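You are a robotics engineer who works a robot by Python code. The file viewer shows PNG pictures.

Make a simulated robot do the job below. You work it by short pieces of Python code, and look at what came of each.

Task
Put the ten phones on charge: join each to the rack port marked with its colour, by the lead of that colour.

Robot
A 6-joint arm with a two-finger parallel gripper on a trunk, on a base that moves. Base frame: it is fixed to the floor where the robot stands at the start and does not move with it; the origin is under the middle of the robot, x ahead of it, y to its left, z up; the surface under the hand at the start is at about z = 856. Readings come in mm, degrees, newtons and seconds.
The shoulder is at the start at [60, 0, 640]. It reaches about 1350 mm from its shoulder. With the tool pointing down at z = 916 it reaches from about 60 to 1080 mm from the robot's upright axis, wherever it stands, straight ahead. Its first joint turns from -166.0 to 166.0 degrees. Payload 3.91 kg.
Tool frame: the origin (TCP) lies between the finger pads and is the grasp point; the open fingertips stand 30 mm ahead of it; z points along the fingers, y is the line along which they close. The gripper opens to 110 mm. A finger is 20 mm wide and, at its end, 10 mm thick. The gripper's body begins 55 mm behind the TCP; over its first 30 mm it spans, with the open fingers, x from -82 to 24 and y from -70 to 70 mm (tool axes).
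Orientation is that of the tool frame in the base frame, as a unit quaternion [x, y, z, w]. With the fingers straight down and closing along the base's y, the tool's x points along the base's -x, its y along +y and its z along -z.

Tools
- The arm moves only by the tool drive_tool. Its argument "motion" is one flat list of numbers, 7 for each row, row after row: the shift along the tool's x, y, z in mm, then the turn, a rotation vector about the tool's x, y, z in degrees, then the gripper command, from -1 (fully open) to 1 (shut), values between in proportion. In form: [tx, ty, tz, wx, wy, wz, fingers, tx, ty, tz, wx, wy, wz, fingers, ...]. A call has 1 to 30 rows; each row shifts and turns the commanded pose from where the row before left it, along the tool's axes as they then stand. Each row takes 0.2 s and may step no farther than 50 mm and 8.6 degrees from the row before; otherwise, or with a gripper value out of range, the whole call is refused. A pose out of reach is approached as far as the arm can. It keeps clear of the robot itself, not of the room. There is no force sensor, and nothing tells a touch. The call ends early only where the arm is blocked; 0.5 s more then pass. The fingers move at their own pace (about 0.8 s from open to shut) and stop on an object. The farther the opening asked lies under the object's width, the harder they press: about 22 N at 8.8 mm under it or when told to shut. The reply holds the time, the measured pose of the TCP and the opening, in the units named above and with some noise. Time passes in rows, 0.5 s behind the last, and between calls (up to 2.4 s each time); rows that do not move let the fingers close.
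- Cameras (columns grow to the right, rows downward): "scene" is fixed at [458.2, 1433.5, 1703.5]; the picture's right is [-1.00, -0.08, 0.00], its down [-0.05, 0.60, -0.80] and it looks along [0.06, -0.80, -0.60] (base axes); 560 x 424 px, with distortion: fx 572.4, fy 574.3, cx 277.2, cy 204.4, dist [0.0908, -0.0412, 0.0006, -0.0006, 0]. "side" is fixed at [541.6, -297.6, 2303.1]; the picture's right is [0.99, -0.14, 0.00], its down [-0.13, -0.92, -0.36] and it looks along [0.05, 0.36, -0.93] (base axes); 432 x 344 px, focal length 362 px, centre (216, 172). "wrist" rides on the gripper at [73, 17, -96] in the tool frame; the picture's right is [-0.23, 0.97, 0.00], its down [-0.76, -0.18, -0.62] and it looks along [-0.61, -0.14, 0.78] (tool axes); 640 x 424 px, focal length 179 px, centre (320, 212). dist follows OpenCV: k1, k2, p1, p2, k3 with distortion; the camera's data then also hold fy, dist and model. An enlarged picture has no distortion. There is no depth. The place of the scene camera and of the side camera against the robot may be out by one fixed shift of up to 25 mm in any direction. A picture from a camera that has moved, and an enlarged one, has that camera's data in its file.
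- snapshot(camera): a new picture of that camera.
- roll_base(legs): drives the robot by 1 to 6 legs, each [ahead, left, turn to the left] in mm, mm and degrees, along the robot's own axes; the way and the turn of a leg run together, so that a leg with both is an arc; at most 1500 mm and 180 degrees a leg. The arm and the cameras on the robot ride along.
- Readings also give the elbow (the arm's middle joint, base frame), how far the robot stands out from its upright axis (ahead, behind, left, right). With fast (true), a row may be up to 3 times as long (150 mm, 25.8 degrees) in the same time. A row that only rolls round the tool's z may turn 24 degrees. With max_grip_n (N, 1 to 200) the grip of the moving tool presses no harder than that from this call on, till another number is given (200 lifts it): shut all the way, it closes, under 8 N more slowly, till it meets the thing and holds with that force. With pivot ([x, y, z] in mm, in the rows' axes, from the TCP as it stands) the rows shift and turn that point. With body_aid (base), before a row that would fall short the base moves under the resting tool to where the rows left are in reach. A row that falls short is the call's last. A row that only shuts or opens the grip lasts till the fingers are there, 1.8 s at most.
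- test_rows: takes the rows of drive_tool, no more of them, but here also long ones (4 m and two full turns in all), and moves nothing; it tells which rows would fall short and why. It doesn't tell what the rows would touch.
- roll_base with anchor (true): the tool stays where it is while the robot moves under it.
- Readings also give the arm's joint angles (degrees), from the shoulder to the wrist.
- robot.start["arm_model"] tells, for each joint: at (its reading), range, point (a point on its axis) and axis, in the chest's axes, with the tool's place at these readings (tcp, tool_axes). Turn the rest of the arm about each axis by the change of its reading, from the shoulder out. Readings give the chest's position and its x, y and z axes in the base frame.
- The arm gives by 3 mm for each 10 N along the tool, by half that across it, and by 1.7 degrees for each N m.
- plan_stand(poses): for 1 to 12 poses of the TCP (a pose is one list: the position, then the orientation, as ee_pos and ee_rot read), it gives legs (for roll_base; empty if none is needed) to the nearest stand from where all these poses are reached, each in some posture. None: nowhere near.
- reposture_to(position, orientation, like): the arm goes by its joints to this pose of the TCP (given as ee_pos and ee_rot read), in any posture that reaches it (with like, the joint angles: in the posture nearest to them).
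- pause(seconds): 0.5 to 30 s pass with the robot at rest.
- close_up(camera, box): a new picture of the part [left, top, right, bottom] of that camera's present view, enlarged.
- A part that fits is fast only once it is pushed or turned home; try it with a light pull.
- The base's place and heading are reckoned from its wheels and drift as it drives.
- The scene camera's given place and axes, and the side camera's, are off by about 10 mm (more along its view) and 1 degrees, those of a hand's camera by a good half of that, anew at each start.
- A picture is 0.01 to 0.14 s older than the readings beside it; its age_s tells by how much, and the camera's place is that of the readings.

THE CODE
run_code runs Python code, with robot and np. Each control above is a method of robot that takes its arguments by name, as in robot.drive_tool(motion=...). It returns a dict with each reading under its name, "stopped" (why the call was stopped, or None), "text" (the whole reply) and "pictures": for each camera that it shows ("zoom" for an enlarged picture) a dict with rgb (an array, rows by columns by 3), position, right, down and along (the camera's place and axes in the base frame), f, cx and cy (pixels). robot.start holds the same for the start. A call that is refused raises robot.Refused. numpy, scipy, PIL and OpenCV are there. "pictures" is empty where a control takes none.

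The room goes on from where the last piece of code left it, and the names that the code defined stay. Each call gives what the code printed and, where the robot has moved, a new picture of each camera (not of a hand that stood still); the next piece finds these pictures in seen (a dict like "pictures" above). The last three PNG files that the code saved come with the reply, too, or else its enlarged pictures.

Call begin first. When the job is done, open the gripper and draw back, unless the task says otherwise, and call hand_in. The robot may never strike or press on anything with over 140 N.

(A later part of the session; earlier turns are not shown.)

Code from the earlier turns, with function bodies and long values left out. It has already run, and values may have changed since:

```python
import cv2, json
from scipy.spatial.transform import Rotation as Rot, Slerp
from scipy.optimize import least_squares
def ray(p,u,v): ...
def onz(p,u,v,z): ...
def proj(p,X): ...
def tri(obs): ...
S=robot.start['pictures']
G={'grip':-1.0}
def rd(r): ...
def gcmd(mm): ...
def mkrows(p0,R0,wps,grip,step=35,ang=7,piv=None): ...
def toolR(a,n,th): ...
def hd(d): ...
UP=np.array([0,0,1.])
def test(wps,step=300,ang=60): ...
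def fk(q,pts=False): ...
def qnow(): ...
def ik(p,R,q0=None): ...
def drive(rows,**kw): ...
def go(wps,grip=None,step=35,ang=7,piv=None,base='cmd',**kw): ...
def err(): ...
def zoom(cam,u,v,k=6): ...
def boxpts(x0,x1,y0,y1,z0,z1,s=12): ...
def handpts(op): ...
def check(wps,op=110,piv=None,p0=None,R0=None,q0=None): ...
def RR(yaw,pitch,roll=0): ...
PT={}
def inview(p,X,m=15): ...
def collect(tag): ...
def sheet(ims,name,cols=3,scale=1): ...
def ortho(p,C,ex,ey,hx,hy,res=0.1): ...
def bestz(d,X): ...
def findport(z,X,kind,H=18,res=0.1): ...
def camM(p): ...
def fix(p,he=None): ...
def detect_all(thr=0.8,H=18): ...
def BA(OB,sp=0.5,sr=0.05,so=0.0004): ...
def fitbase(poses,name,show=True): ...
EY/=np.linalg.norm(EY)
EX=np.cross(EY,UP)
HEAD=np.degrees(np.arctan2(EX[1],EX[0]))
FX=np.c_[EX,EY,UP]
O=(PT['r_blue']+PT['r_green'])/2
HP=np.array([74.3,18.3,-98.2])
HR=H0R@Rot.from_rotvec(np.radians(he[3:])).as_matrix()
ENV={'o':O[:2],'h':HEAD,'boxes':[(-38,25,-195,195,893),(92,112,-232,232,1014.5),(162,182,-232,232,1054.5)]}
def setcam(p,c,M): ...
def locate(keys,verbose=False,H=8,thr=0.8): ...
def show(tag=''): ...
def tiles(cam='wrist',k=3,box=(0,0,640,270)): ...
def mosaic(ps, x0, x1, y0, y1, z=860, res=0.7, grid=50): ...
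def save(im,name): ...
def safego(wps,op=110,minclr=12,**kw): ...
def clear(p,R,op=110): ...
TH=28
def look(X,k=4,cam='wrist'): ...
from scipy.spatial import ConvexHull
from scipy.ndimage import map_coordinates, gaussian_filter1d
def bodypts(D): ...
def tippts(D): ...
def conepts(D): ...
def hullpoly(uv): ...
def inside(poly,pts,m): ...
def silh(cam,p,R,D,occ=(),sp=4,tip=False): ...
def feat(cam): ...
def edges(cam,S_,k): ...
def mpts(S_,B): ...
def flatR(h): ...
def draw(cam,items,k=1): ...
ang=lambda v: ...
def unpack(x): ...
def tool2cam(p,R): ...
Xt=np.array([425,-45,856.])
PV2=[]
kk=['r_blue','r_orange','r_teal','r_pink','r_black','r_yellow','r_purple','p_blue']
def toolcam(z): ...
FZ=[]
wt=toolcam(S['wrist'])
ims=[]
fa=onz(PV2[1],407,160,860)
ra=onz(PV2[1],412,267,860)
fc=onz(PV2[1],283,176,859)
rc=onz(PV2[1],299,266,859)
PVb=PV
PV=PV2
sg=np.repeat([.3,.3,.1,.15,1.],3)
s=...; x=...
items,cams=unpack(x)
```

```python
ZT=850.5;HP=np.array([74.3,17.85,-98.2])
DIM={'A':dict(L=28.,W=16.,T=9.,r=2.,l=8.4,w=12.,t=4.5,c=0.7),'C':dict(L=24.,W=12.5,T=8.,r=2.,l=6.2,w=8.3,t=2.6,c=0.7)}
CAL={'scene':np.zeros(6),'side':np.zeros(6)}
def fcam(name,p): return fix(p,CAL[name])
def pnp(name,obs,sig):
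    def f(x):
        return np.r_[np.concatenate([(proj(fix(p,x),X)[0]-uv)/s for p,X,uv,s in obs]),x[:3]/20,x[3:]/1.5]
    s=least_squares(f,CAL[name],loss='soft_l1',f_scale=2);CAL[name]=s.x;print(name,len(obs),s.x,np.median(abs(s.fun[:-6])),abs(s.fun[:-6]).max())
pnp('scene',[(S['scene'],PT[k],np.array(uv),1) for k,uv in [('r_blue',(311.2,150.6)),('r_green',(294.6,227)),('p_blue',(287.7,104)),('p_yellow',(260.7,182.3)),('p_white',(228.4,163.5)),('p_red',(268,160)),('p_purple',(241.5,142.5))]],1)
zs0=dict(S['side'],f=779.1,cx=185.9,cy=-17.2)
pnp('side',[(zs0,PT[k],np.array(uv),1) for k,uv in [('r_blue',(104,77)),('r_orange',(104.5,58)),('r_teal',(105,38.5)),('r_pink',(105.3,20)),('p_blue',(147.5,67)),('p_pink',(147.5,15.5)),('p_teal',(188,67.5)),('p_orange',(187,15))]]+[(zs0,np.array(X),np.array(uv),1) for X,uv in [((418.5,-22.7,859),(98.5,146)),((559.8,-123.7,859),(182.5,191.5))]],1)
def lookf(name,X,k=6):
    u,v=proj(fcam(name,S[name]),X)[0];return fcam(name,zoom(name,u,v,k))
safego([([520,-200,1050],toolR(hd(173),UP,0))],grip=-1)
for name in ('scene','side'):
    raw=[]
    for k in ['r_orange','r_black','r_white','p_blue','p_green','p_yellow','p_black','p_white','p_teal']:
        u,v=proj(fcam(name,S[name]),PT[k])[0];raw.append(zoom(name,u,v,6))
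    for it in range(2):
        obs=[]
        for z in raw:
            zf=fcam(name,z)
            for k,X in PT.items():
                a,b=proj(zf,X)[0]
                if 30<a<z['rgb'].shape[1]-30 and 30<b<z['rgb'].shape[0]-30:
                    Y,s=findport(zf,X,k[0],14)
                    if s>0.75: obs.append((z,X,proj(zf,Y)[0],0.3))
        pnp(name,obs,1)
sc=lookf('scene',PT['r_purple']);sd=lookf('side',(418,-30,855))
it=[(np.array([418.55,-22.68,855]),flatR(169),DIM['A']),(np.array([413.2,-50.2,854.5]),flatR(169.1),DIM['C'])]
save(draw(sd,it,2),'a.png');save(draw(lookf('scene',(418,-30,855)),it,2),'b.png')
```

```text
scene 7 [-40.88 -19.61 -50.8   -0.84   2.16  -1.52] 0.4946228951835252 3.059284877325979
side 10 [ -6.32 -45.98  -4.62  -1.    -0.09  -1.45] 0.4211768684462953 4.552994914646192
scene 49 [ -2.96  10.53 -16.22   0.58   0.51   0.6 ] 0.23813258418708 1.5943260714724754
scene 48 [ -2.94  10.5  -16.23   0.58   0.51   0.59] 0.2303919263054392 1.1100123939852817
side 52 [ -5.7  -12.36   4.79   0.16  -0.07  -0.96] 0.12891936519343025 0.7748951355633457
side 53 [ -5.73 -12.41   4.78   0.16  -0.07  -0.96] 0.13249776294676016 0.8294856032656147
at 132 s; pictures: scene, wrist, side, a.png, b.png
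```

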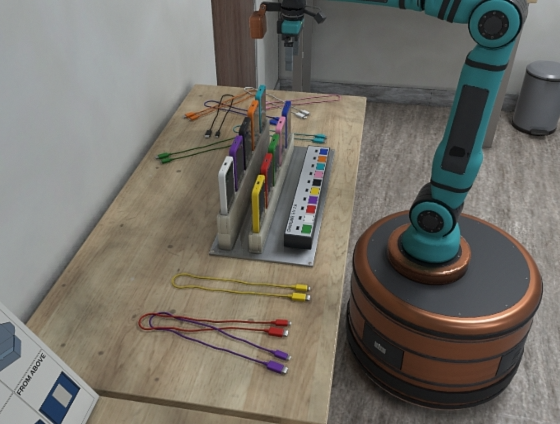

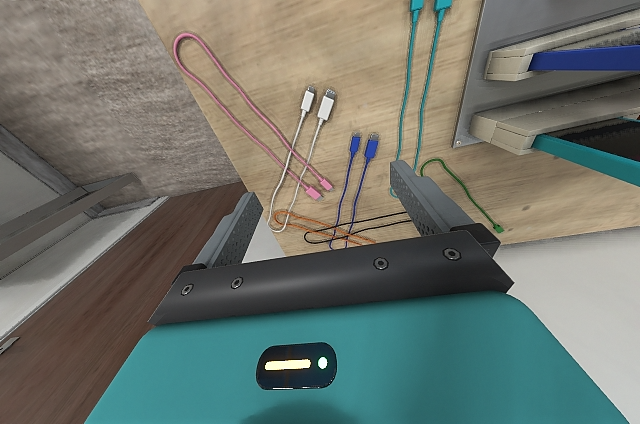

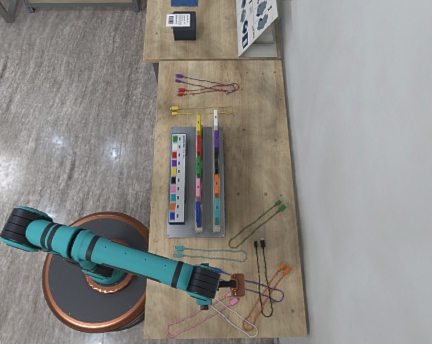

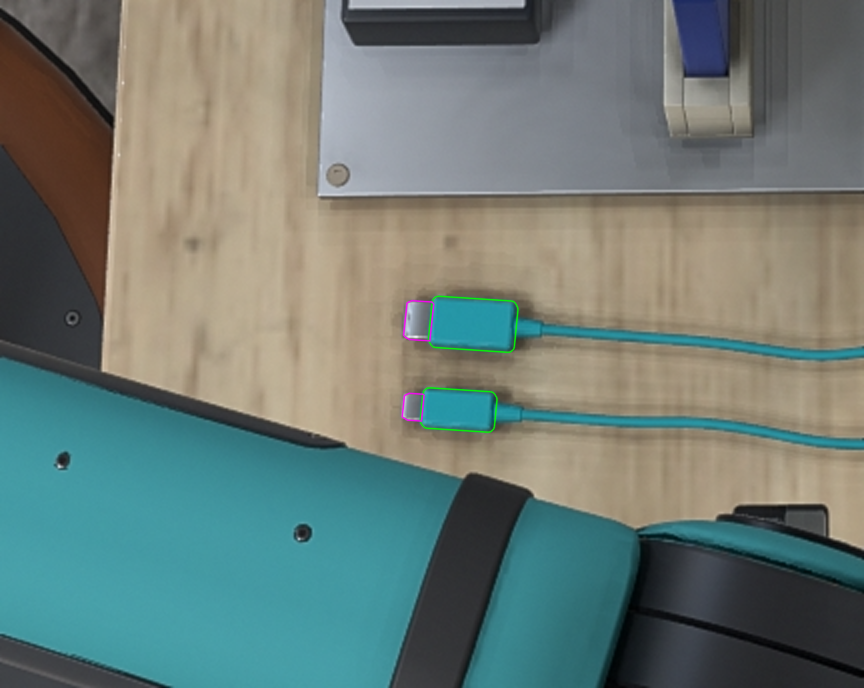

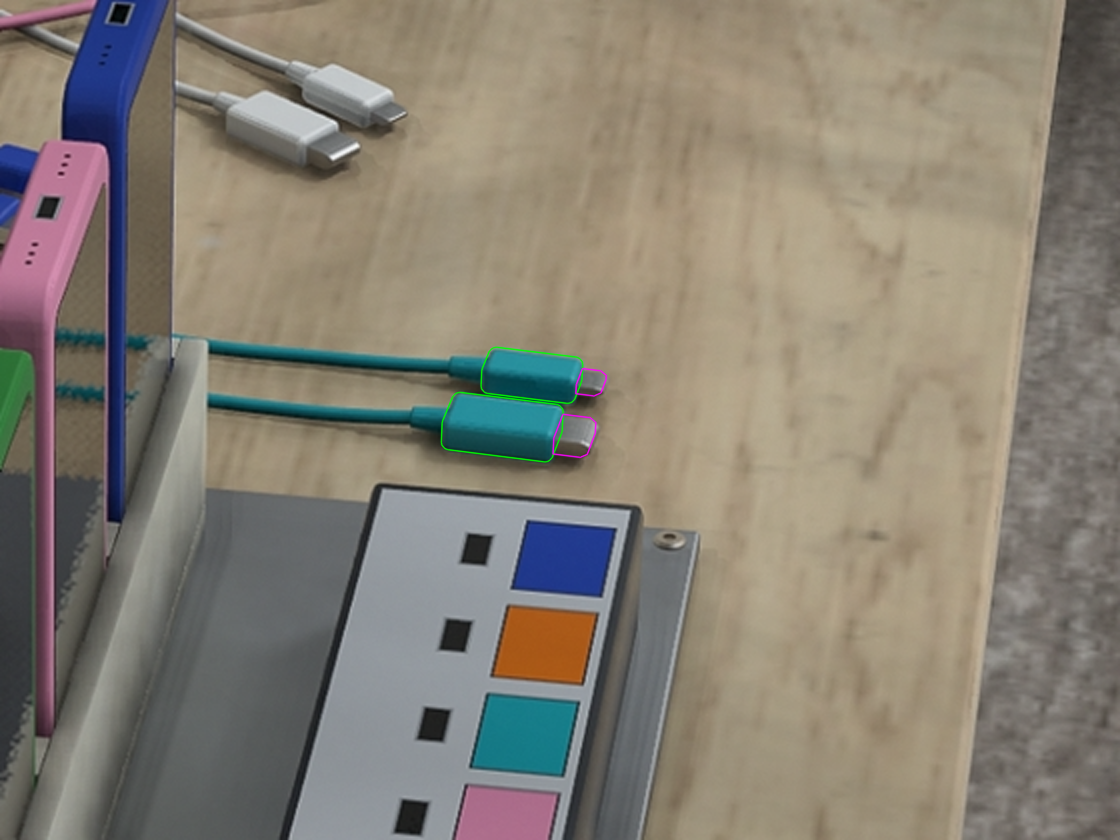

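```python
def clear(p,R,op=110):
    P=handpts(op)@R.T+p
    L=np.c_[(P-O)@FX[:,:2],P[:,2]];out=[]
    for x0,x1,y0,y1,z1 in ENV['boxes']:
        d=np.c_[np.maximum(x0-L[:,0],L[:,0]-x1),np.maximum(y0-L[:,1],L[:,1]-y1),L[:,2]-z1]
        out.append((np.linalg.norm(np.maximum(d,0),axis=1)+np.minimum(d.max(1),0)).min())
    out.append(P[:,2].min()-ZT);out.append(475-L[:,0].max())
    return np.array(out)
def feat(cam):
    if '_f' not in cam: cam['_f']=cam['rgb'].astype(np.float32)/255
    return cam['_f']
def edges(cam,S_,k):
    F=feat(cam);t=np.arange(-k-4,k+4.01,.25)
    q=S_[:,None,3:5]+S_[:,None,5:7]*t[None,:,None]-.5;tg=np.c_[-S_[:,6],S_[:,5]][:,None,:]
    pr=sum(np.stack([map_coordinates(F[...,c],[(q+o*tg)[...,1],(q+o*tg)[...,0]],order=1,mode='nearest') for c in range(3)],-1) for o in(-1,0,1))/3
    a=pr+.05;s=a.sum(2,keepdims=True);pf=np.concatenate([a/s*4,np.log(s)*.45],2)
    g=np.linalg.norm(gaussian_filter1d(pf,3.5,axis=1,order=1),axis=2)*4
    i=(g*np.exp(-.5*(t/(k*.9))**2)*(abs(t)<=k)).argmax(1);ar=np.arange(len(i));st=g[ar,i]
    g=np.linalg.norm(gaussian_filter1d(pr,3.5,axis=1,order=1),axis=2)
    for _ in range(5): i=np.clip(i+(g[ar,np.minimum(i+1,len(t)-1)]>g[ar,i])-1*(g[ar,np.maximum(i-1,0)]>g[ar,i]),1,len(t)-2)
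    a,b,c=g[ar,i-1],g[ar,i],g[ar,i+1];off=np.clip(.5*(a-c)/np.minimum(a-2*b+c,-1e-9),-1,1)
    return t[i]+.25*off,st
def apply(p,R,x): return p+R@x[:3],R@Rot.from_rotvec(np.radians(x[3:6])).as_matrix()
def fitplug(cams,p0,R0,D,sig,occs=None,ks=(14,9,5,3,2,2),x0=None,tipw=0.5):
    x=np.zeros(6) if x0 is None else np.array(x0,float);sig=np.array(sig,float);B=(bodypts(D),tippts(D));occs=occs or [()]*len(cams)
    for k in ks:
        p,R=apply(p0,R0,x);E=[]
        for c,oc in zip(cams,occs):
            sc=c['f']/((p-c['position'])@c['along']);kk_=max(1.5,k*min(1,sc/5))
            for tp in(0,1):
                S_=silh(c,p,R,D,occ=oc,sp=3 if sc>4 else 1.5,tip=bool(tp))
                if len(S_)==0: continue
                d,s=edges(c,S_,kk_);E.append((c,mpts(S_,B[tp]),S_[:,5:7],S_[:,3:5]+S_[:,5:7]*d[:,None],np.clip(s/.08,0,1)*(tipw if tp else 1)))
        def f(x):
            p,R=apply(p0,R0,x)
            return np.concatenate([((proj(c,X@R.T+p)-q)*n).sum(1)*w for c,X,n,q,w in E]+[x/sig])
        def rho(z):
            n=len(z)-6;c2=(.25*k)**2 if k>2 else .3;r_=np.array([z,np.ones_like(z),np.zeros_like(z)]);t=1+z[:n]/c2
            r_[0,:n]=c2*np.log(t);r_[1,:n]=1/t;r_[2,:n]=0;return r_
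        s=least_squares(f,x,loss=rho);x=s.x
    res=abs(s.fun[:-6]);G['fit']=dict(n=len(res),inl=round(float((res<.7).mean()),2),med=round(float(np.median(res)),2),x=x)
    return apply(p0,R0,x)
def coarse(cam,p0,R0,D,rng=6,arng=8,occ=()):
    F=cam['rgb'].astype(np.float32)/255+.05;s=F.sum(2,keepdims=True);F=cv2.GaussianBlur(np.dstack([F/s*4,np.log(s)*.45]),(0,0),1.5)
    gx=cv2.Sobel(F,cv2.CV_32F,1,0)/8;gy=cv2.Sobel(F,cv2.CV_32F,0,1)/8;best=(-1,None);h,w=F.shape[:2]
    g=np.arange(-rng,rng+.01,.4);dd=np.array(np.meshgrid(g,g)).reshape(2,-1).T
    J=np.c_[proj(cam,p0+R0[:,0])[0]-proj(cam,p0)[0],proj(cam,p0+R0[:,1])[0]-proj(cam,p0)[0]]
    for a in np.arange(-arng,arng+.01,2):
        p,R=apply(p0,R0,np.array([0,0,0,0,0,a]));S_=silh(cam,p,R,D,occ=occ,sp=5)
        q=S_[None,:,3:5]+(dd@J.T)[:,None,:];u=np.clip(q[...,0].astype(int),0,w-1);v=np.clip(q[...,1].astype(int),0,h-1)
        sc=np.minimum(np.linalg.norm(gx[v,u]*S_[None,:,5:6]+gy[v,u]*S_[None,:,6:7],axis=2),.2).mean(1);i=sc.argmax()
        if sc[i]>best[0]: best=(sc[i],np.array([*dd[i],0,0,0,a]))
    return best[1]
def fingocc(cam,p,R,op,sides=(1,-1)):
    out=[]
    for s in sides:
        for b in (boxpts(-10,10,*sorted((s*(op/2),s*(op/2+10.3))),10,30.2,50),boxpts(-10.5,10.5,*sorted((s*op/2,s*(op/2+18))),-50,14,100)):
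            out.append(proj(cam,b@R.T+p))
    return out
def bestpose():
    # tool pose from the readings and the camera's reported place
    w=fix(robot.snapshot(camera='wrist')['pictures']['wrist']);c,M=camM(w);R=M@HR.T
    pc=c-R@HP;pr=G['p']+[-1.0,0.2,0.5];pf=fk(qnow())[0]+[0.9,1.2,-3.9]+R@(np.array([73.44,17.49,-99.52])-HP)
    G['pp']=(pc,pr,pf);return (pc+pr+1.0*pf)/3,R
def wzoom(X,p,R,k=6):
    c,M=tool2cam(p,R);u,v=proj(setcam(S['wrist'],c,M),X)[0];return setcam(zoom('wrist',u,v,k),c,M)
SS={'A':5.0,'C':3.0}
def grasppose(pp,Rp,kind,th=None,lat=0,s=None,gap=0.7):
    th=TH if th is None else th;D=DIM[kind];a=Rp[:,0].copy();a[2]=0;a/=np.linalg.norm(a);R=toolR(a,UP,th)
    low=pp-a*(D['L']-(SS[kind] if s is None else s))+np.cross(UP,a)*lat;low[2]=pp[2]-D['T']/2+gap
    return low-R@[-10,0,30],R
def settle(t=0.5): return rd(robot.pause(seconds=t))
def seeplug(pp,Rp,kind,rng=6,arng=8,name='a.png',sig=(9,9,.5,.3,.5,20)):
    p,R=bestpose();D=DIM[kind];z=wzoom(pp-Rp[:,0]*10,p,R,5);oc=fingocc(z,p,R,G['r']['opening'])
    x0=coarse(z,pp,Rp,D,rng,arng,oc) if rng else None
    p2,R2=fitplug([z],pp,Rp,D,sig,[oc],ks=(5,3,2,2),x0=x0)
    if name: save(draw(z,[(p2,R2,D)]),name)
    print('plug',p2,round(ang(R2[:,0]),1),G['fit'],'off',p-G['cp']);G['off']=p-G['cp'];return p2,R2
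pp,Rp=np.array([559.8,-123.7,ZT+4.5]),flatR(153.8)
pg,Rg=grasppose(pp,Rp,'A')
safego([(pg+[0,0,70],Rg),(pg+[0,0,22],Rg)],grip=gcmd(50));settle()
pp,Rp=seeplug(pp,Rp,'A');print(G['pp'],clear(pg,Rg,24))
```

```text
plug [ 559.14 -123.4   854.07] 153.8 {'n': 158, 'inl': 0.85, 'med': 0.22, 'x': array([ 0.72,  0.02, -0.93,  0.24, -0.25, -0.01])} off [-2.12 -0.98  2.25]
(array([ 584.42, -136.51,  906.42]), array([ 581.9, -138.2,  906.4]), array([ 582.78, -136.75,  907.09])) [203.39 112.53  98.89   0.7  122.15]
at 135 s; pictures: scene, wrist, side, a.png
```

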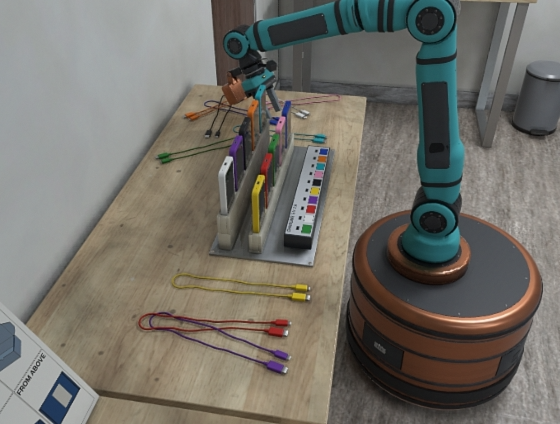

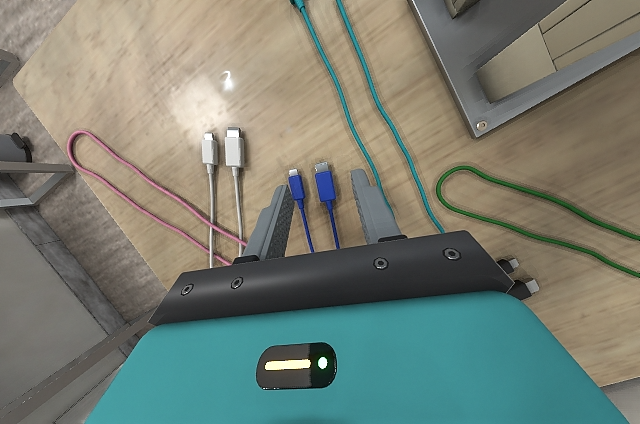

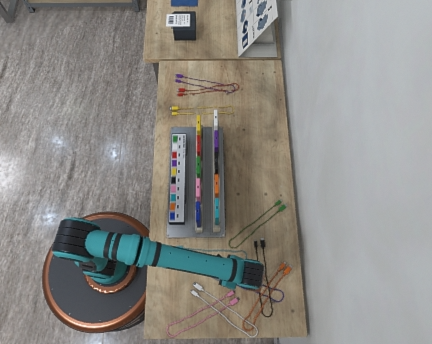

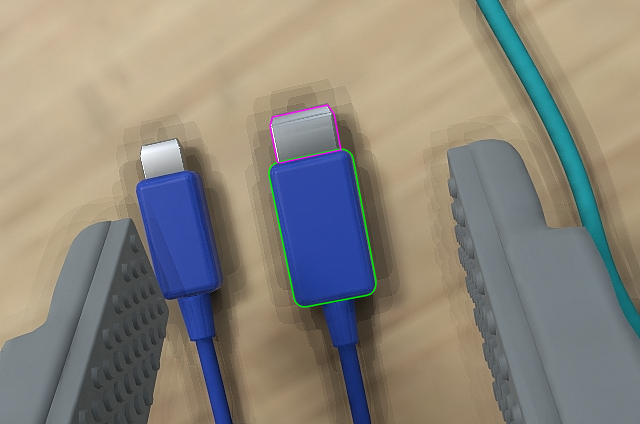

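```python
_edges=edges
def edges(cam,S_,k):
    d,s=_edges(cam,S_,k);return d+0.3,s
def descend(pp,Rp,kind,lat=0,extra=6,th=None,s=None,gap=0.7):
    D=DIM[kind];pp=pp.copy();pp[2]=G.get('zp',ZT)+D['T']/2
    pg,Rg=grasppose(pp,Rp,kind,th,lat,s,gap)
    go([(pg+[0,0,11]-G['off'],Rg)],grip=gcmd(D['W']+extra));settle(.8)
    p2,R2=seeplug(pp,Rp,kind,rng=0,name=None,sig=(3,3,.15,.2,.3,3));p2[2]=pp[2]
    pg,Rg=grasppose(p2,R2,kind,th,lat,s,gap)
    go([(pg+[0,0,11]-G['off'],Rg),(pg-G['off'],Rg)],step=4);settle()
    p3,R3=seeplug(p2,R2,kind,rng=0,sig=(3,3,.3,.2,.3,3))
    p,R=bestpose();G['rel']=(R.T@(p3-p),R.T@R3)
    print('open',G['r']['opening'],'corner in plug frame',R3.T@(p+R@[-10,0,30]-p3)+[D['L'],0,D['T']/2]);return p3,R3
pp,Rp=descend(pp,Rp,'A',lat=-1.1)
```

```text
plug [ 559.15 -123.11  854.86] 153.9 {'n': 174, 'inl': 0.91, 'med': 0.25, 'x': array([ 0.12, -0.27, -0.14,  0.14, -0.13,  0.12])} off [-1.14 -0.29  1.64]
plug [ 559.1  -123.35  854.97] 154.0 {'n': 153, 'inl': 0.71, 'med': 0.23, 'x': array([-0.07,  0.24, -0.03,  0.05, -0.  ,  0.05])} off [-1.1   1.15  1.83]
open 22.0 corner in plug frame [ 5.68 -2.71  1.1 ]
at 138 s; pictures: scene, wrist, side, a.png
```

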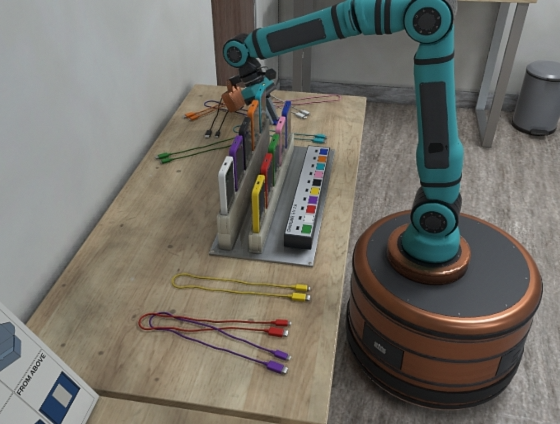

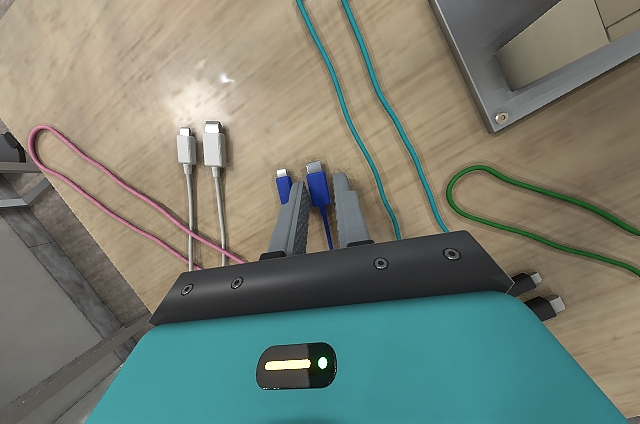

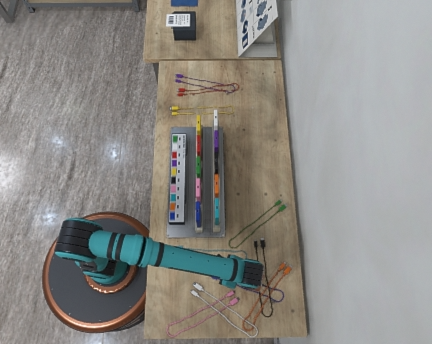

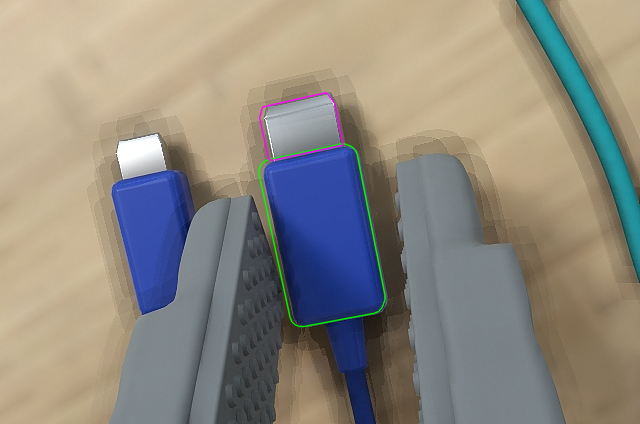

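```python
def grip(g,**kw):
    G['grip']=g;drive([[0,0,0,0,0,0,g]],**kw);return settle()['opening']
def inhand(kind,name='a.png',sig=(3,1,.6,.5,1.5,.7),rng=3):
    D=DIM[kind];p0,R0=G['rel'];z=wzoom(p0-R0[:,0]*9,np.zeros(3),np.eye(3),6);oc=fingocc(z,np.zeros(3),np.eye(3),max(G['r']['opening'],D['W']-1),sides=(1,))
    x0=coarse(z,p0,R0,D,rng,2,oc) if rng else None
    p,R=fitplug([z],p0,R0,D,sig,[oc],ks=(6,4,3,2,2),x0=x0);G['rel']=(p,R)
    if name: save(draw(z,[(p,R,D)]),name)
    print('in hand',p,'tilt',round(np.degrees(np.arctan2(R[2,0],R[0,0])),1),G['fit'],'open',G['r']['opening'])
def closeon(kind):
    o=grip(1);p,R=G['rel'];a=R[:,0].copy();a[1]=0;a/=np.linalg.norm(a);w=np.array([0,np.sign(R[1,1]),0.]);p=p.copy();p[1]=0
    G['rel']=(p,np.c_[a,w,np.cross(a,w)]);G['kind']=kind;inhand(kind,'a.png')
closeon('A')
go([(G['cp']+[0,0,50],G['cR'])],step=15);settle();inhand('A','b.png')
```

```text
in hand [10.99 -0.09 37.75] tilt 27.2 {'n': 158, 'inl': 0.8, 'med': 0.31, 'x': array([-0.15,  0.09, -0.53,  0.33, -0.53,  0.8 ])} open 14.9
in hand [11.5   0.01 37.36] tilt 28.3 {'n': 158, 'inl': 0.68, 'med': 0.35, 'x': array([ 0.27, -0.09,  0.58,  0.37,  1.19, -0.06])} open 14.9
at 141 s; pictures: scene, wrist, side, a.png, b.png
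```

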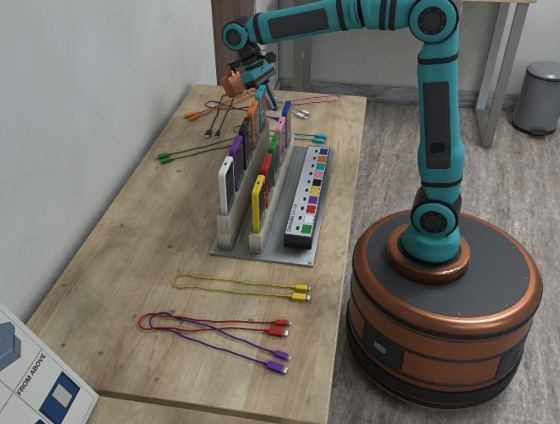

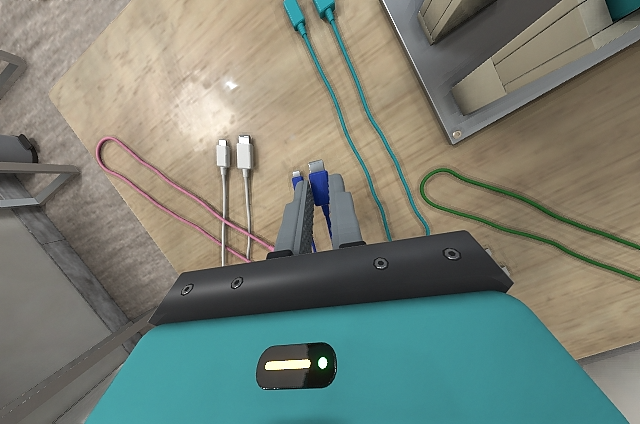

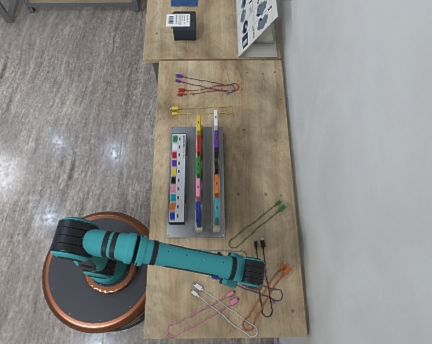

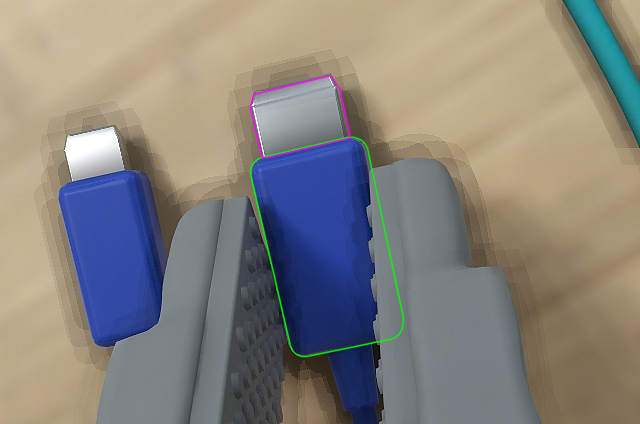

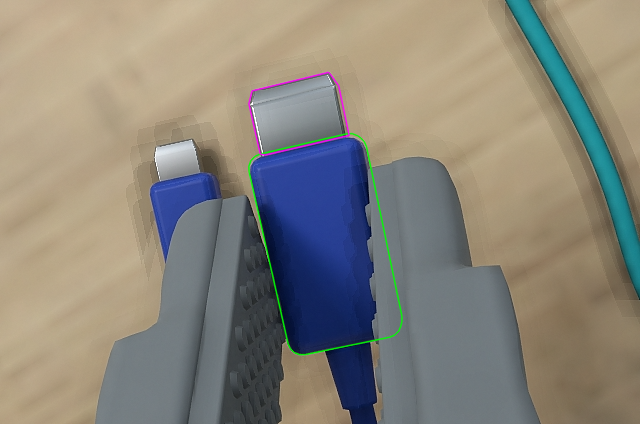

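```python
D=DIM['A'];p0,R0=G['rel'];z=wzoom(p0-R0[:,0]*9,np.zeros(3),np.eye(3),6);oc=fingocc(z,np.zeros(3),np.eye(3),15,sides=(1,))
im=draw(z,[(p0,R0,D)],3)
for tp in (0,1):
    S_=silh(z,p0,R0,D,occ=oc,sp=3,tip=bool(tp));d,s=edges(z,S_,5)
    for q in S_[:,3:5]+S_[:,5:7]*d[:,None]: cv2.circle(im,(int(q[0]*3),int(q[1]*3)),2,(255,255,0),-1)
    print(d.round(1))
save(im[150:1150,650:1350],'a.png')
```

```text
[-2.9 -4.1 -3.2 -3.4 -3.3 -2.6 -2.2 -3.9 -3.8 -3.9 -3.8 -3.9 -3.9 -3.9  0.5  0.3  0.3  0.2  0.2  0.2  0.3 -0.1  0.5  0.5  0.8  0.5  0.8  0.7  0.5  0.2  0.5
  0.5  0.3  0.1 -0.4 -0.2 -0.3 -1.  -1.7 -1.5 -1.3 -1.5 -1.1 -1.   0.1 -0.4 -0.3 -0.5 -0.7 -0.9 -0.7 -0.4 -0.1 -0.3 -0.2 -0.3  0.   0.  -0.   0.1  0.1  0.2
  0.3  0.2  0.2  0.3  0.1  0.1  0.2  0.1  0.1  0.2  0.   0.   0.1 -0.  -0.   0.  -0.1 -0.1 -0.  -0.1 -0.1 -0.1 -0.2 -0.9 -1.1 -1.7 -1.9 -2.5 -2.5]
[-1.3 -1.3 -1.4 -1.4 -1.3 -1.4 -1.4 -1.4 -1.5 -1.5 -1.5 -1.6 -1.6 -1.6 -1.6 -1.2 -1.8 -0.2 -0.2 -0.1 -0.   0.8  0.9  0.8  0.7  0.7  0.6  0.6  0.6  0.6  0.6
  0.6  0.6  0.5  0.5  0.6  0.5  0.5  0.5  0.5  0.4  0.5  0.5  0.4  0.4  0.4  0.4  0.9  0.3 -0.2 -0.7 -0.9 -2.1 -2.5 -2.5 -2.6 -2.6 -2.7 -2.7 -2.6 -2.8 -2.7
 -2.8 -2.8 -2.8 -2.9 -2.8 -2.9]
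at 141 s; pictures: a.png
```

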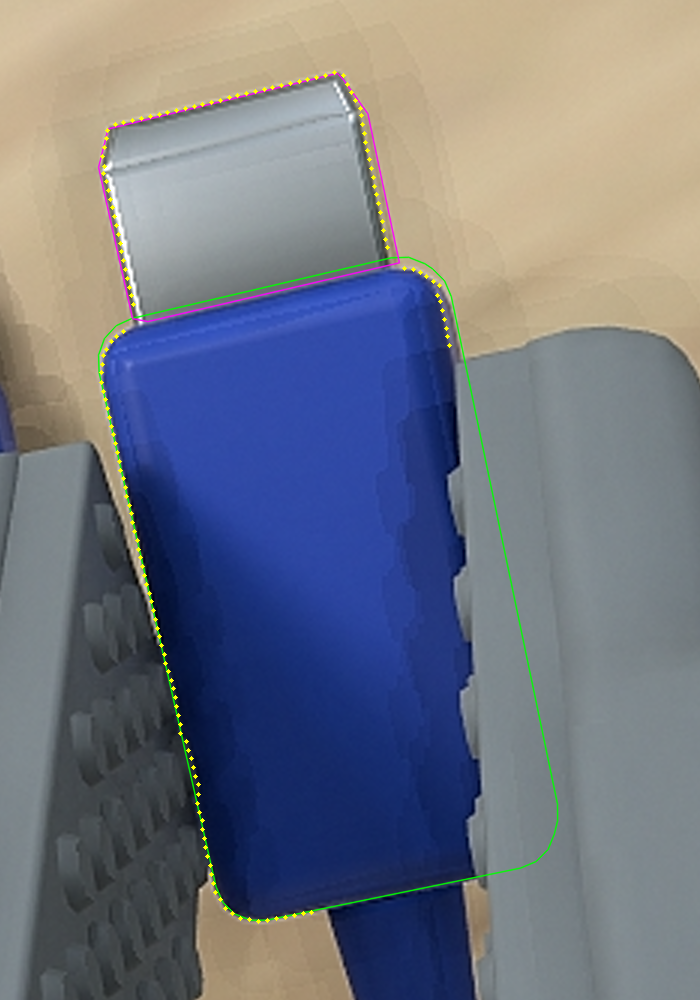

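```python
edges=_edges
def tippts(D):
    return np.array([[a,j*(D['w']/2-c),k*(D['t']/2-c)] for a,c in((0,0),(D['l']-D['cl'],0),(D['l'],D['c'])) for j in(-1,1) for k in(-1,1)])
def silh(cam,p,R,D,occ=(),sp=4,tip=False):
    B=bodypts(D);Tp=tippts(D);ub=proj(cam,B@R.T+p);ut=proj(cam,Tp@R.T+p);uc=proj(cam,conepts(D)@R.T+p)
    ca=(cam['position']-p)@R[:,0];ahead=ca>1
    uv=ut if tip else ub
    hv=ConvexHull(uv).vertices;cen=uv[hv].mean(0);out=[]
    seg=np.linalg.norm(uv[np.roll(hv,-1)]-uv[hv],axis=1);cum=np.r_[0,np.cumsum(seg)]
    for s in np.arange(sp/2,cum[-1],sp):
        k=np.searchsorted(cum,s)-1;i,j=hv[k],hv[(k+1)%len(hv)];t=(s-cum[k])/seg[k];e=(uv[j]-uv[i])/seg[k];n=np.array([e[1],-e[0]]);q=uv[i]*(1-t)+uv[j]*t
        if n@(q-cen)<0:n=-n
        out.append((i,j,t,*q,*n))
    out=np.array(out);q=out[:,3:5];h,w=cam['rgb'].shape[:2]
    ok=(q[:,0]>6)&(q[:,0]<w-6)&(q[:,1]>6)&(q[:,1]<h-6)
    if tip: os_=[] if ahead else [ub]
    else: os_=[uc,ut] if ahead else [uc]
    for o in os_+list(occ): ok&=~inside(hullpoly(o),q,2)
    return out[ok]
for k in 'AC': DIM[k]['cl']=2.0
NM=['L','W','T','r','l','w','t','c','cl']
def dimfit(PV,x0,sg):
    x=np.r_[x0,[DIM['A'][n] for n in NM],[DIM['C'][n] for n in NM],np.zeros(3*len(PV))];xi=x.copy()
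    for c in PV: c.pop('_f',None);feat(c)
    def unp(x):
        DA=dict(zip(NM,x[7:16]));DC=dict(zip(NM,x[16:25]))
        return [(np.r_[x[0:2],x[6]+DA['T']/2],flatR(x[2]),DA),(np.r_[x[3:5],x[6]+DC['T']/2],flatR(x[5]),DC)],[dict(c,position=c['position']+x[25+3*i:28+3*i]) for i,c in enumerate(PV)]
    for k in (7,5,4,3,3,2,2):
        items,cams=unp(x);E=[]
        for i,c in enumerate(cams):
            for j,it in enumerate(items):
                for tp in (0,1):
                    S_=silh(c,*it,tip=tp,sp=3);d,s=edges(c,S_,k);E.append((i,j,tp,S_,S_[:,3:5]+S_[:,5:7]*d[:,None]))
        def f(x):
            items,cams=unp(x);Bs=[(bodypts(it[2]),tippts(it[2])) for it in items]
            return np.concatenate([((proj(cams[i],mpts(S_,Bs[j][int(tp)])@items[j][1].T+items[j][0])-q)*S_[:,5:7]).sum(1) for i,j,tp,S_,q in E]+[x[25:]/sg*.6,(x[7:25]-xi[7:25])*1.])
        s=least_squares(f,x,loss='soft_l1',f_scale=.3);x=s.x
    print(x[:7],'\n',x[7:16],'\n',x[16:25],np.median(abs(s.fun)),x[25:]);return x
xa=dimfit(PV2,[418.55,-22.68,169,413.18,-50.2,169.1,850.3],np.repeat([.3,.3,.1,.15,1.],3))
xb=dimfit(PVb,[559.8,-123.7,153.8,545.4,-147.8,153.9,850.7],.7)
```

```text
[418.63 -22.73 168.93 413.31 -50.3  169.18 850.07] 
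 [27.74 15.84  8.98  1.97  8.58 11.75  4.08  2.02  0.95] 
 [23.65 12.33  7.86  1.88  6.36  8.14  1.76  0.65  1.88] 0.16656743141644323 [ 0.09  0.08 -0.07 -0.07 -0.08  0.21 -0.01  0.01  0.02  0.02 -0.03 -0.14  1.01  0.65  0.58]
[ 559.92 -123.79  153.73  545.51 -148.01  153.92  850.48] 
 [27.72 15.69  8.85  1.96  8.28 11.9   4.52  0.84  1.47] 
 [23.65 12.09  7.72  1.79  6.17  8.07  2.49  0.51  2.16] 0.16553148928035827 [-0.01 -0.14 -0.48 -0.26  0.17  1.29 -0.86 -0.37 -0.08  0.91  0.4   0.23  0.21 -0.75 -0.43  0.04  0.48  0.11]
at 141 s; pictures: none, as the robot has not moved
```

```python
ZT=850.3
DIM={'A':dict(L=27.73,W=15.83,T=8.95,r=1.96,l=8.4,w=11.8,t=4.4,c=0.8,cl=1.6),'C':dict(L=23.65,W=12.3,T=7.85,r=1.88,l=6.25,w=8.1,t=2.4,c=0.55,cl=2.)}
inhand('A','a.png',sig=(3,1,1.5,.5,1.5,.7),rng=0)
RP=np.c_[-UP,np.cross(-EX,-UP),-EX]    # plug axes when plugged
def toolfor(pp,Rp):
    p,R=G['rel'];Rt=Rp@R.T;return pp-Rt@p,Rt
def above(key,h,dx=0,dy=0):
    return toolfor(PT[key]+UP*(h+DIM[G['kind']]['l'])+EX*dx+EY*dy,RP)
def L2W(x,y,z): return np.array([O[0],O[1],0])+EX*x+EY*y+UP*z
def W2L(P): return np.r_[(np.array(P)-O)@FX[:,:2],P[2]]
pt,Rt=above('r_blue',25)
wps=[([500,-70,960],toolR(hd(165),UP,-5)),(L2W(-15,-245,975),toolR(hd(180+HEAD),UP,-50)),(pt+[0,0,15],Rt),(pt,Rt)]
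print(check(wps,16))
safego(wps,op=16,step=22,ang=6);settle(1)
save(lookf('scene',PT['r_blue']+[20,-60,60],2.5)['rgb'],'b.png')
save(lookf('scene',PT['r_blue']+[0,0,25],6)['rgb'],'c.png')
```

```text
in hand [11.01 -0.07 37.52] tilt 27.6 {'n': 188, 'inl': 0.86, 'med': 0.36, 'x': array([-0.35,  0.08, -0.37,  0.12, -0.79, -0.23])} open 14.9
{'clr': array([ 37.07,  17.19,  40.04,  53.64, 143.18]), 'marg': array([129.68,  43.78,   4.52, 101.03,  18.86,  93.8 ]), 'dq': np.float64(15.2), 'q5': np.float64(36.5), 'q': array([-34.32, -38.91, 142.48, -62.97,  39.7 ,  78.2 ])}
at 146 s; pictures: scene, wrist, side, a.png, b.png, c.png
```

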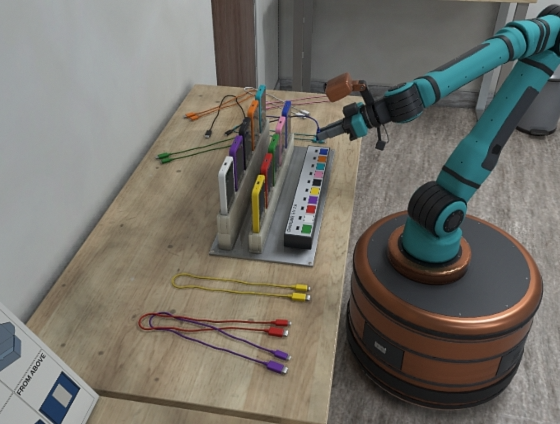

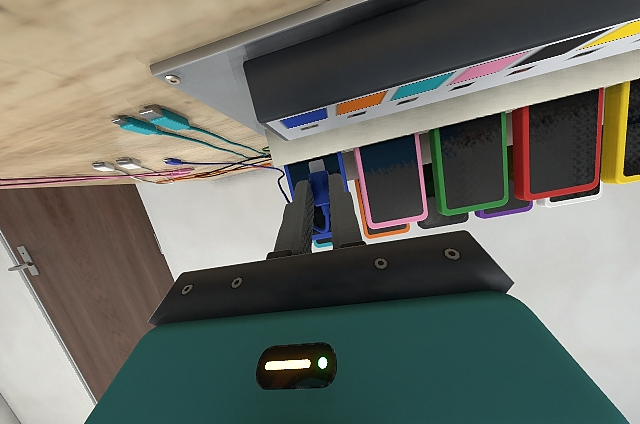

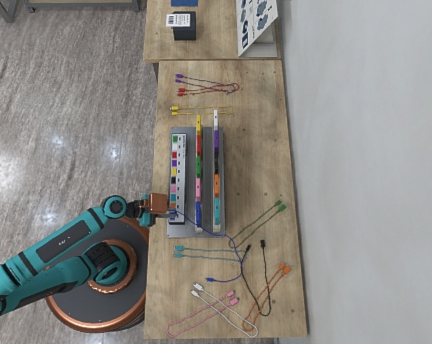

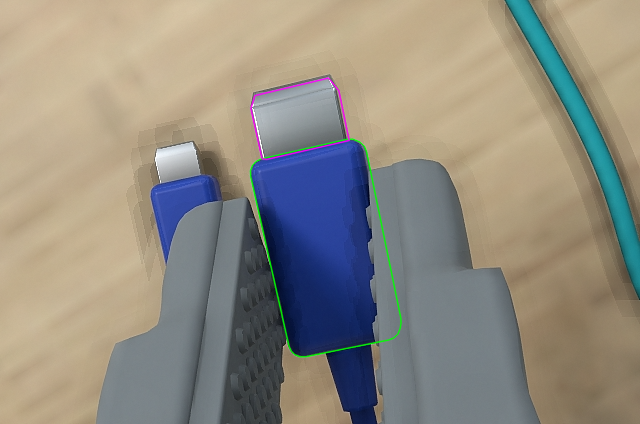

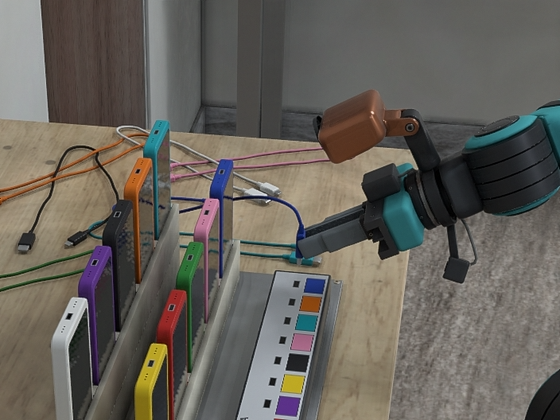

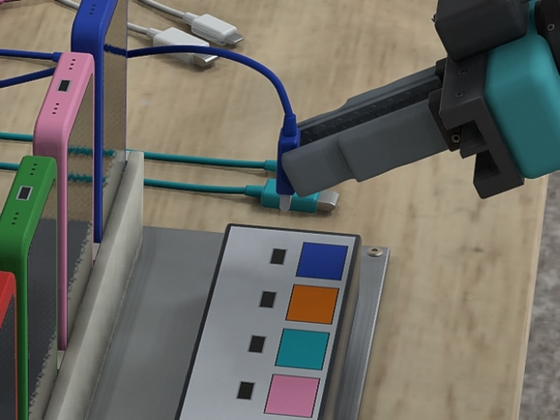

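```python
def topmap(x0=-130,x1=500,y0=-660,y1=0,res=0.8,name='m.png',z=None,k=4):
    z=ZT+5 if z is None else z
    sd=fcam('side',S['side']);uv=proj(sd,[L2W(a,b,z) for a in(x0,x1) for b in(y0,y1)])
    box=(max(0,uv[:,0].min()),max(0,uv[:,1].min()),min(432,uv[:,0].max()),min(344,uv[:,1].max()))
    box=(box[0],box[1],max(box[2],box[0]+432/k),max(box[3],box[1]+344/k))
    T=[fcam('side',t) for t in tiles('side',k,box)]
    xs=np.arange(x0,x1,res);ys=np.arange(y1,y0,-res)
    X=(L2W(0,0,z)+xs[None,:,None]*EX+ys[:,None,None]*EY).reshape(-1,3);out=np.zeros((len(ys),len(xs),3),np.uint8)
    for p in T:
        uv=proj(p,X).reshape(len(ys),len(xs),2).astype(np.float32);ok=(uv[...,0]>=-1)&(uv[...,0]<=433)&(uv[...,1]>=-1)&(uv[...,1]<=345)
        out[ok]=cv2.remap(p['rgb'],uv[...,0]-.5,uv[...,1]-.5,cv2.INTER_CUBIC,borderMode=cv2.BORDER_REPLICATE)[ok]
    for y in range(int(np.ceil(y0/50))*50,int(y1)+1,50):
        v=int((y1-y)/res);cv2.putText(out,str(y),(2,v+4),0,.4,(255,255,255),1)
        for x in range(int(np.ceil(x0/50))*50,int(x1),50): cv2.drawMarker(out,(int((x-x0)/res),v),(0,0,0),cv2.MARKER_CROSS,5,1)
    for x in range(int(np.ceil(x0/50))*50,int(x1),50): cv2.putText(out,str(x),(int((x-x0)/res)-10,len(ys)-4),0,.4,(255,255,255),1)
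    save(out,name)
topmap(y1=-100,res=0.7)
z=zoom('wrist',315,150,3.5);save(z['rgb'],'a.png')
```

```text
at 146 s; pictures: m.png, a.png
```

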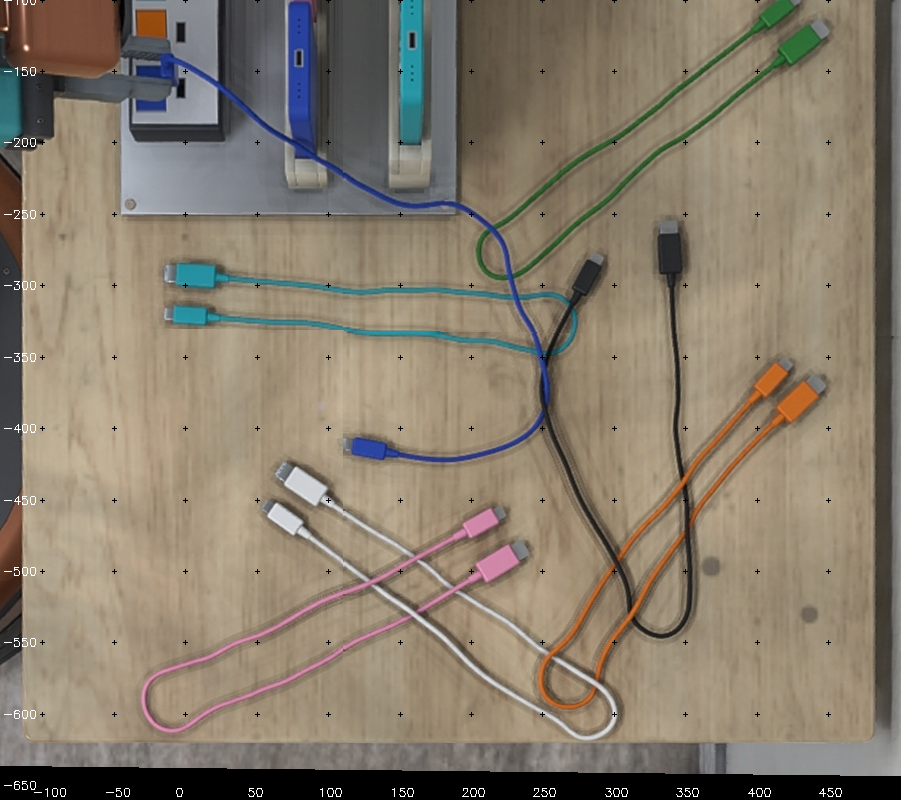

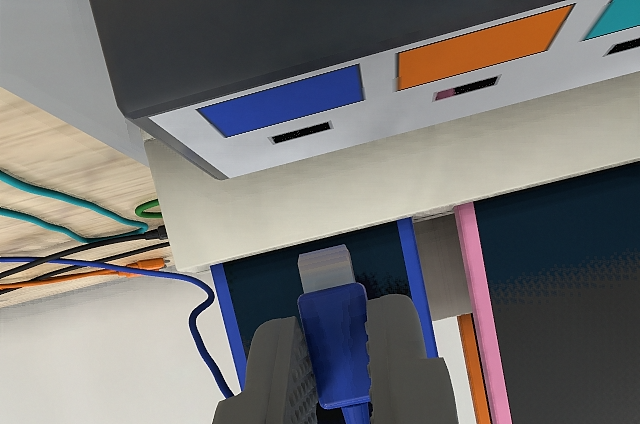

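```python
def portedges(cam,k_,X,kind):
    w,h=(12.59,5.44) if kind=='r' else (9.86,3.7);out=[]
    for c,e,n,hl in ((EY*w/2,EX,EY,h/2),(-EY*w/2,EX,-EY,h/2),(EX*h/2,EY,EX,w/2),(-EX*h/2,EY,-EX,w/2)):
        a,b=proj(cam,[X+c-e*hl,X+c+e*hl]);Lp=np.linalg.norm(b-a);m=max(1,int((Lp-5)/4))
        ts=np.linspace(-1,1,m+2)[1:-1]*hl*(max(Lp-3,1)/Lp)
        Xs=X+c+ts[:,None]*e;q=proj(cam,Xs);d=(b-a)/Lp;nn=np.array([d[1],-d[0]])
        if nn@(proj(cam,X+c+n)[0]-proj(cam,X+c)[0])<0: nn=-nn
        t=np.arange(-k_-3,k_+3.01,.25);Q=q[:,None,:]+nn*t[None,:,None]-.5
        if '_g' not in cam: cam['_g']=cam['rgb'].astype(np.float32).mean(2)/255
        pr=map_coordinates(cam['_g'],[Q[...,1],Q[...,0]],order=1,mode='nearest').mean(0)
        g=gaussian_filter1d(pr,3,order=1)*4*(abs(t)<=k_);i=np.clip(g.argmax(),1,len(t)-2)
        o=np.clip(.5*(g[i-1]-g[i+1])/min(g[i-1]-2*g[i]+g[i+1],-1e-9),-1,1)
        if g[i]>.02: out.append((X+c,nn,proj(cam,X+c)[0]+nn*(t[i]+.25*o),min(1,g[i]/.06)*min(1,m/4)**.5))
    return out
def portscore(cam,X,kind,rng):
    # image-space template search, robust at grazing angles
    w,h=(12.59,5.44) if kind=='r' else (9.86,3.7)
    def poly(m): return proj(cam,[X+EY*i*(w/2+m)+EX*j*(h/2+m) for i,j in((1,1),(1,-1),(-1,-1),(-1,1))])
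    pi,po=poly(0),poly(0.65);o=np.floor(po.min(0)-2);sz=(np.ceil(po.max(0)+2)-o).astype(int)
    def ras(p):
        m=np.zeros((sz[1]*8,sz[0]*8),np.uint8);cv2.fillConvexPoly(m,(((p-o)*8-.5)*16).astype(np.int32),255,cv2.LINE_8,4);return cv2.resize(m.astype(np.float32)/255,tuple(map(int,sz)),interpolation=cv2.INTER_AREA)
    mi,mo=ras(pi),ras(po);rim=mo-mi;K=rim/rim.sum()-mi/mi.sum()
    if '_g' not in cam: cam['_g']=cam['rgb'].astype(np.float32).mean(2)/255
    g=cv2.copyMakeBorder(cam['_g'],300,300,300,300,cv2.BORDER_REPLICATE);u,v=int(o[0])+300,int(o[1])+300
    m=cv2.matchTemplate(g[v-rng:v+sz[1]+rng,u-rng:u+sz[0]+rng],K.astype(np.float32),cv2.TM_CCORR)
    j,i=np.unravel_index(m.argmax(),m.shape);return np.array([i-rng,j-rng],float),m[j,i]
def locate(keys,verbose=False,zs=None,prior=None,thr=0.12):
    p0,R0=bestpose() if prior is None else prior;c,M=tool2cam(p0,R0);w=setcam(S['wrist'],c,M);zs=[] if zs is None else zs;ob=[];used=[]
    for k in keys:
        X=PT[k];uv=inview(w,X)
        if uv is None or (c[2]-X[2])<6: continue
        def mg(z): a,b=proj(z,X)[0];return min(a-40,600-a,b,424-b)
        z=max(zs,key=mg) if zs else None
        if z is None or mg(z)<45: z=setcam(zoom('wrist',uv[0],uv[1],6),c,M);zs.append(z)
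        d,s=portscore(z,X,k[0],22)
        if s<thr: continue
        z2=dict(z,cx=z['cx']+d[0],cy=z['cy']+d[1]);E=portedges(z2,2,X,k[0])
        if len(E)==4: ob+=[(z,)+e for e in E];used.append((k,round(float(s),2)))
    if not ob: print('no ports seen');G['loc']=None;return p0,R0,zs
    def f(x):
        M2=Rot.from_rotvec(np.radians(x[3:])).as_matrix()@M;out=[]
        for z,X,n,q,w_ in ob:
            Y=(X-c-x[:3])@M2;out.append((Y[:2]/Y[2]*z['f']+[z['cx'],z['cy']]-q)@n*w_/.4)
        return np.r_[out,x[:3]/.8,x[3:]/0.06]
    s=least_squares(f,np.zeros(6),loss='soft_l1',f_scale=1.5)
    c2=c+s.x[:3];M2=Rot.from_rotvec(np.radians(s.x[3:])).as_matrix()@M;R=M2@HR.T
    G['loc']=dict(used=used,x=s.x,med=np.median(abs(s.fun[:-6])).round(2),mx=abs(s.fun[:-6]).max().round(2))
    if verbose: print(G['loc'])
    return c2-R@HP,R,[setcam(z,c2,M2) for z in zs]
FILLED=set()
def nearkeys(key,n=5):
    ks=[k for k in PT if k[0]==key[0] and abs(PT[k][2]-PT[key][2])<5 and k not in FILLED]
    return sorted(ks,key=lambda k:np.linalg.norm(PT[k]-PT[key]))[:n]
def tiperr(key,pw,Rw):
    D=DIM[G['kind']];e=(pw+Rw[:,0]*D['l']-PT[key])@FX;return e,np.degrees(Rot.from_matrix(Rw@RP.T).as_rotvec())@FX
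def measure(key,refit=True,scene=True,name='a.png',verbose=True,sig=(1.5,.6,1.5,.5,2.5,.7),depth=0):
    D=DIM[G['kind']];p,R,zs=locate(nearkeys(key),verbose);G['off']=p-G['cp'];G['tp']=(p,R)
    pw,Rw=p+R@G['rel'][0],R@G['rel'][1];op=max(G['r']['opening'],D['W']-1)
    z=wzoom(pw-Rw[:,0]*5,p,R,5.5);cams=[z];occ=[fingocc(z,p,R,op,sides=(1,))]
    sc=lookf('scene',pw);
    if scene: cams.append(sc);occ.append(fingocc(sc,p,R,op,sides=(1,)))
    if (pw+Rw[:,0]*D['l'])[2]<PT[key][2]+.3:
        for c,o in zip(cams,occ): o.append(proj(c,boxpts(-1.5 if c is z else -4,4,-9,9,-14,0,50)@FX.T+PT[key]))
    if refit:
        pw,Rw=fitplug(cams,pw,Rw,D,sig,occ,ks=(9,6,4,3,2,2));G['rel']=(R.T@(pw-p),R.T@Rw)
        if verbose: print(G['fit'],'rel',G['rel'][0],round(np.degrees(np.arctan2(G['rel'][1][2,0],G['rel'][1][0,0])),1))
    e,a=tiperr(key,pw,Rw);print('tip err x,y,height',e,'angles',a,'open',G['r']['opening'])
    if name:
        u,v=proj(sc,pw)[0].astype(int);im=draw(sc,[(pw,Rw,D)],3);u=np.clip(u,70,490);v=np.clip(v,71,353)
        save(np.hstack([draw(z,[(pw,Rw,D)])[:,90:550],im[v*3-212:v*3+212,u*3-200:u*3+200]]),name)
    G['pw']=(pw,Rw);return e,a
measure('r_blue',scene=False,name='a.png');measure('r_blue',name='b.png')
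```

```text
{'used': [('r_pink', 0.39), ('r_black', 0.37)], 'x': array([ 0.62,  0.1 ,  0.19,  0.02,  0.  , -0.01]), 'med': np.float64(0.93), 'mx': np.float64(2.59)}
{'n': 174, 'inl': 0.7, 'med': 0.29, 'x': array([ 0.12, -0.23,  1.44,  0.03, -2.49, -0.22])} rel [11.78  0.18 36.3 ] 25.1
tip err x,y,height [-4.28  0.11 27.13] angles [0.35 2.27 0.46] open 14.9
{'used': [('r_pink', 0.37), ('r_black', 0.36)], 'x': array([ 0.62,  0.1 ,  0.19,  0.02,  0.  , -0.01]), 'med': np.float64(0.93), 'mx': np.float64(2.59)}
{'n': 249, 'inl': 0.7, 'med': 0.34, 'x': array([-0.11,  0.07, -1.15, -0.19,  1.95,  0.06])} rel [11.2   0.09 37.29] 27.0
tip err x,y,height [-2.83  0.04 27.18] angles [0.31 0.32 0.64] open 14.9
at 146 s; pictures: a.png, b.png
```

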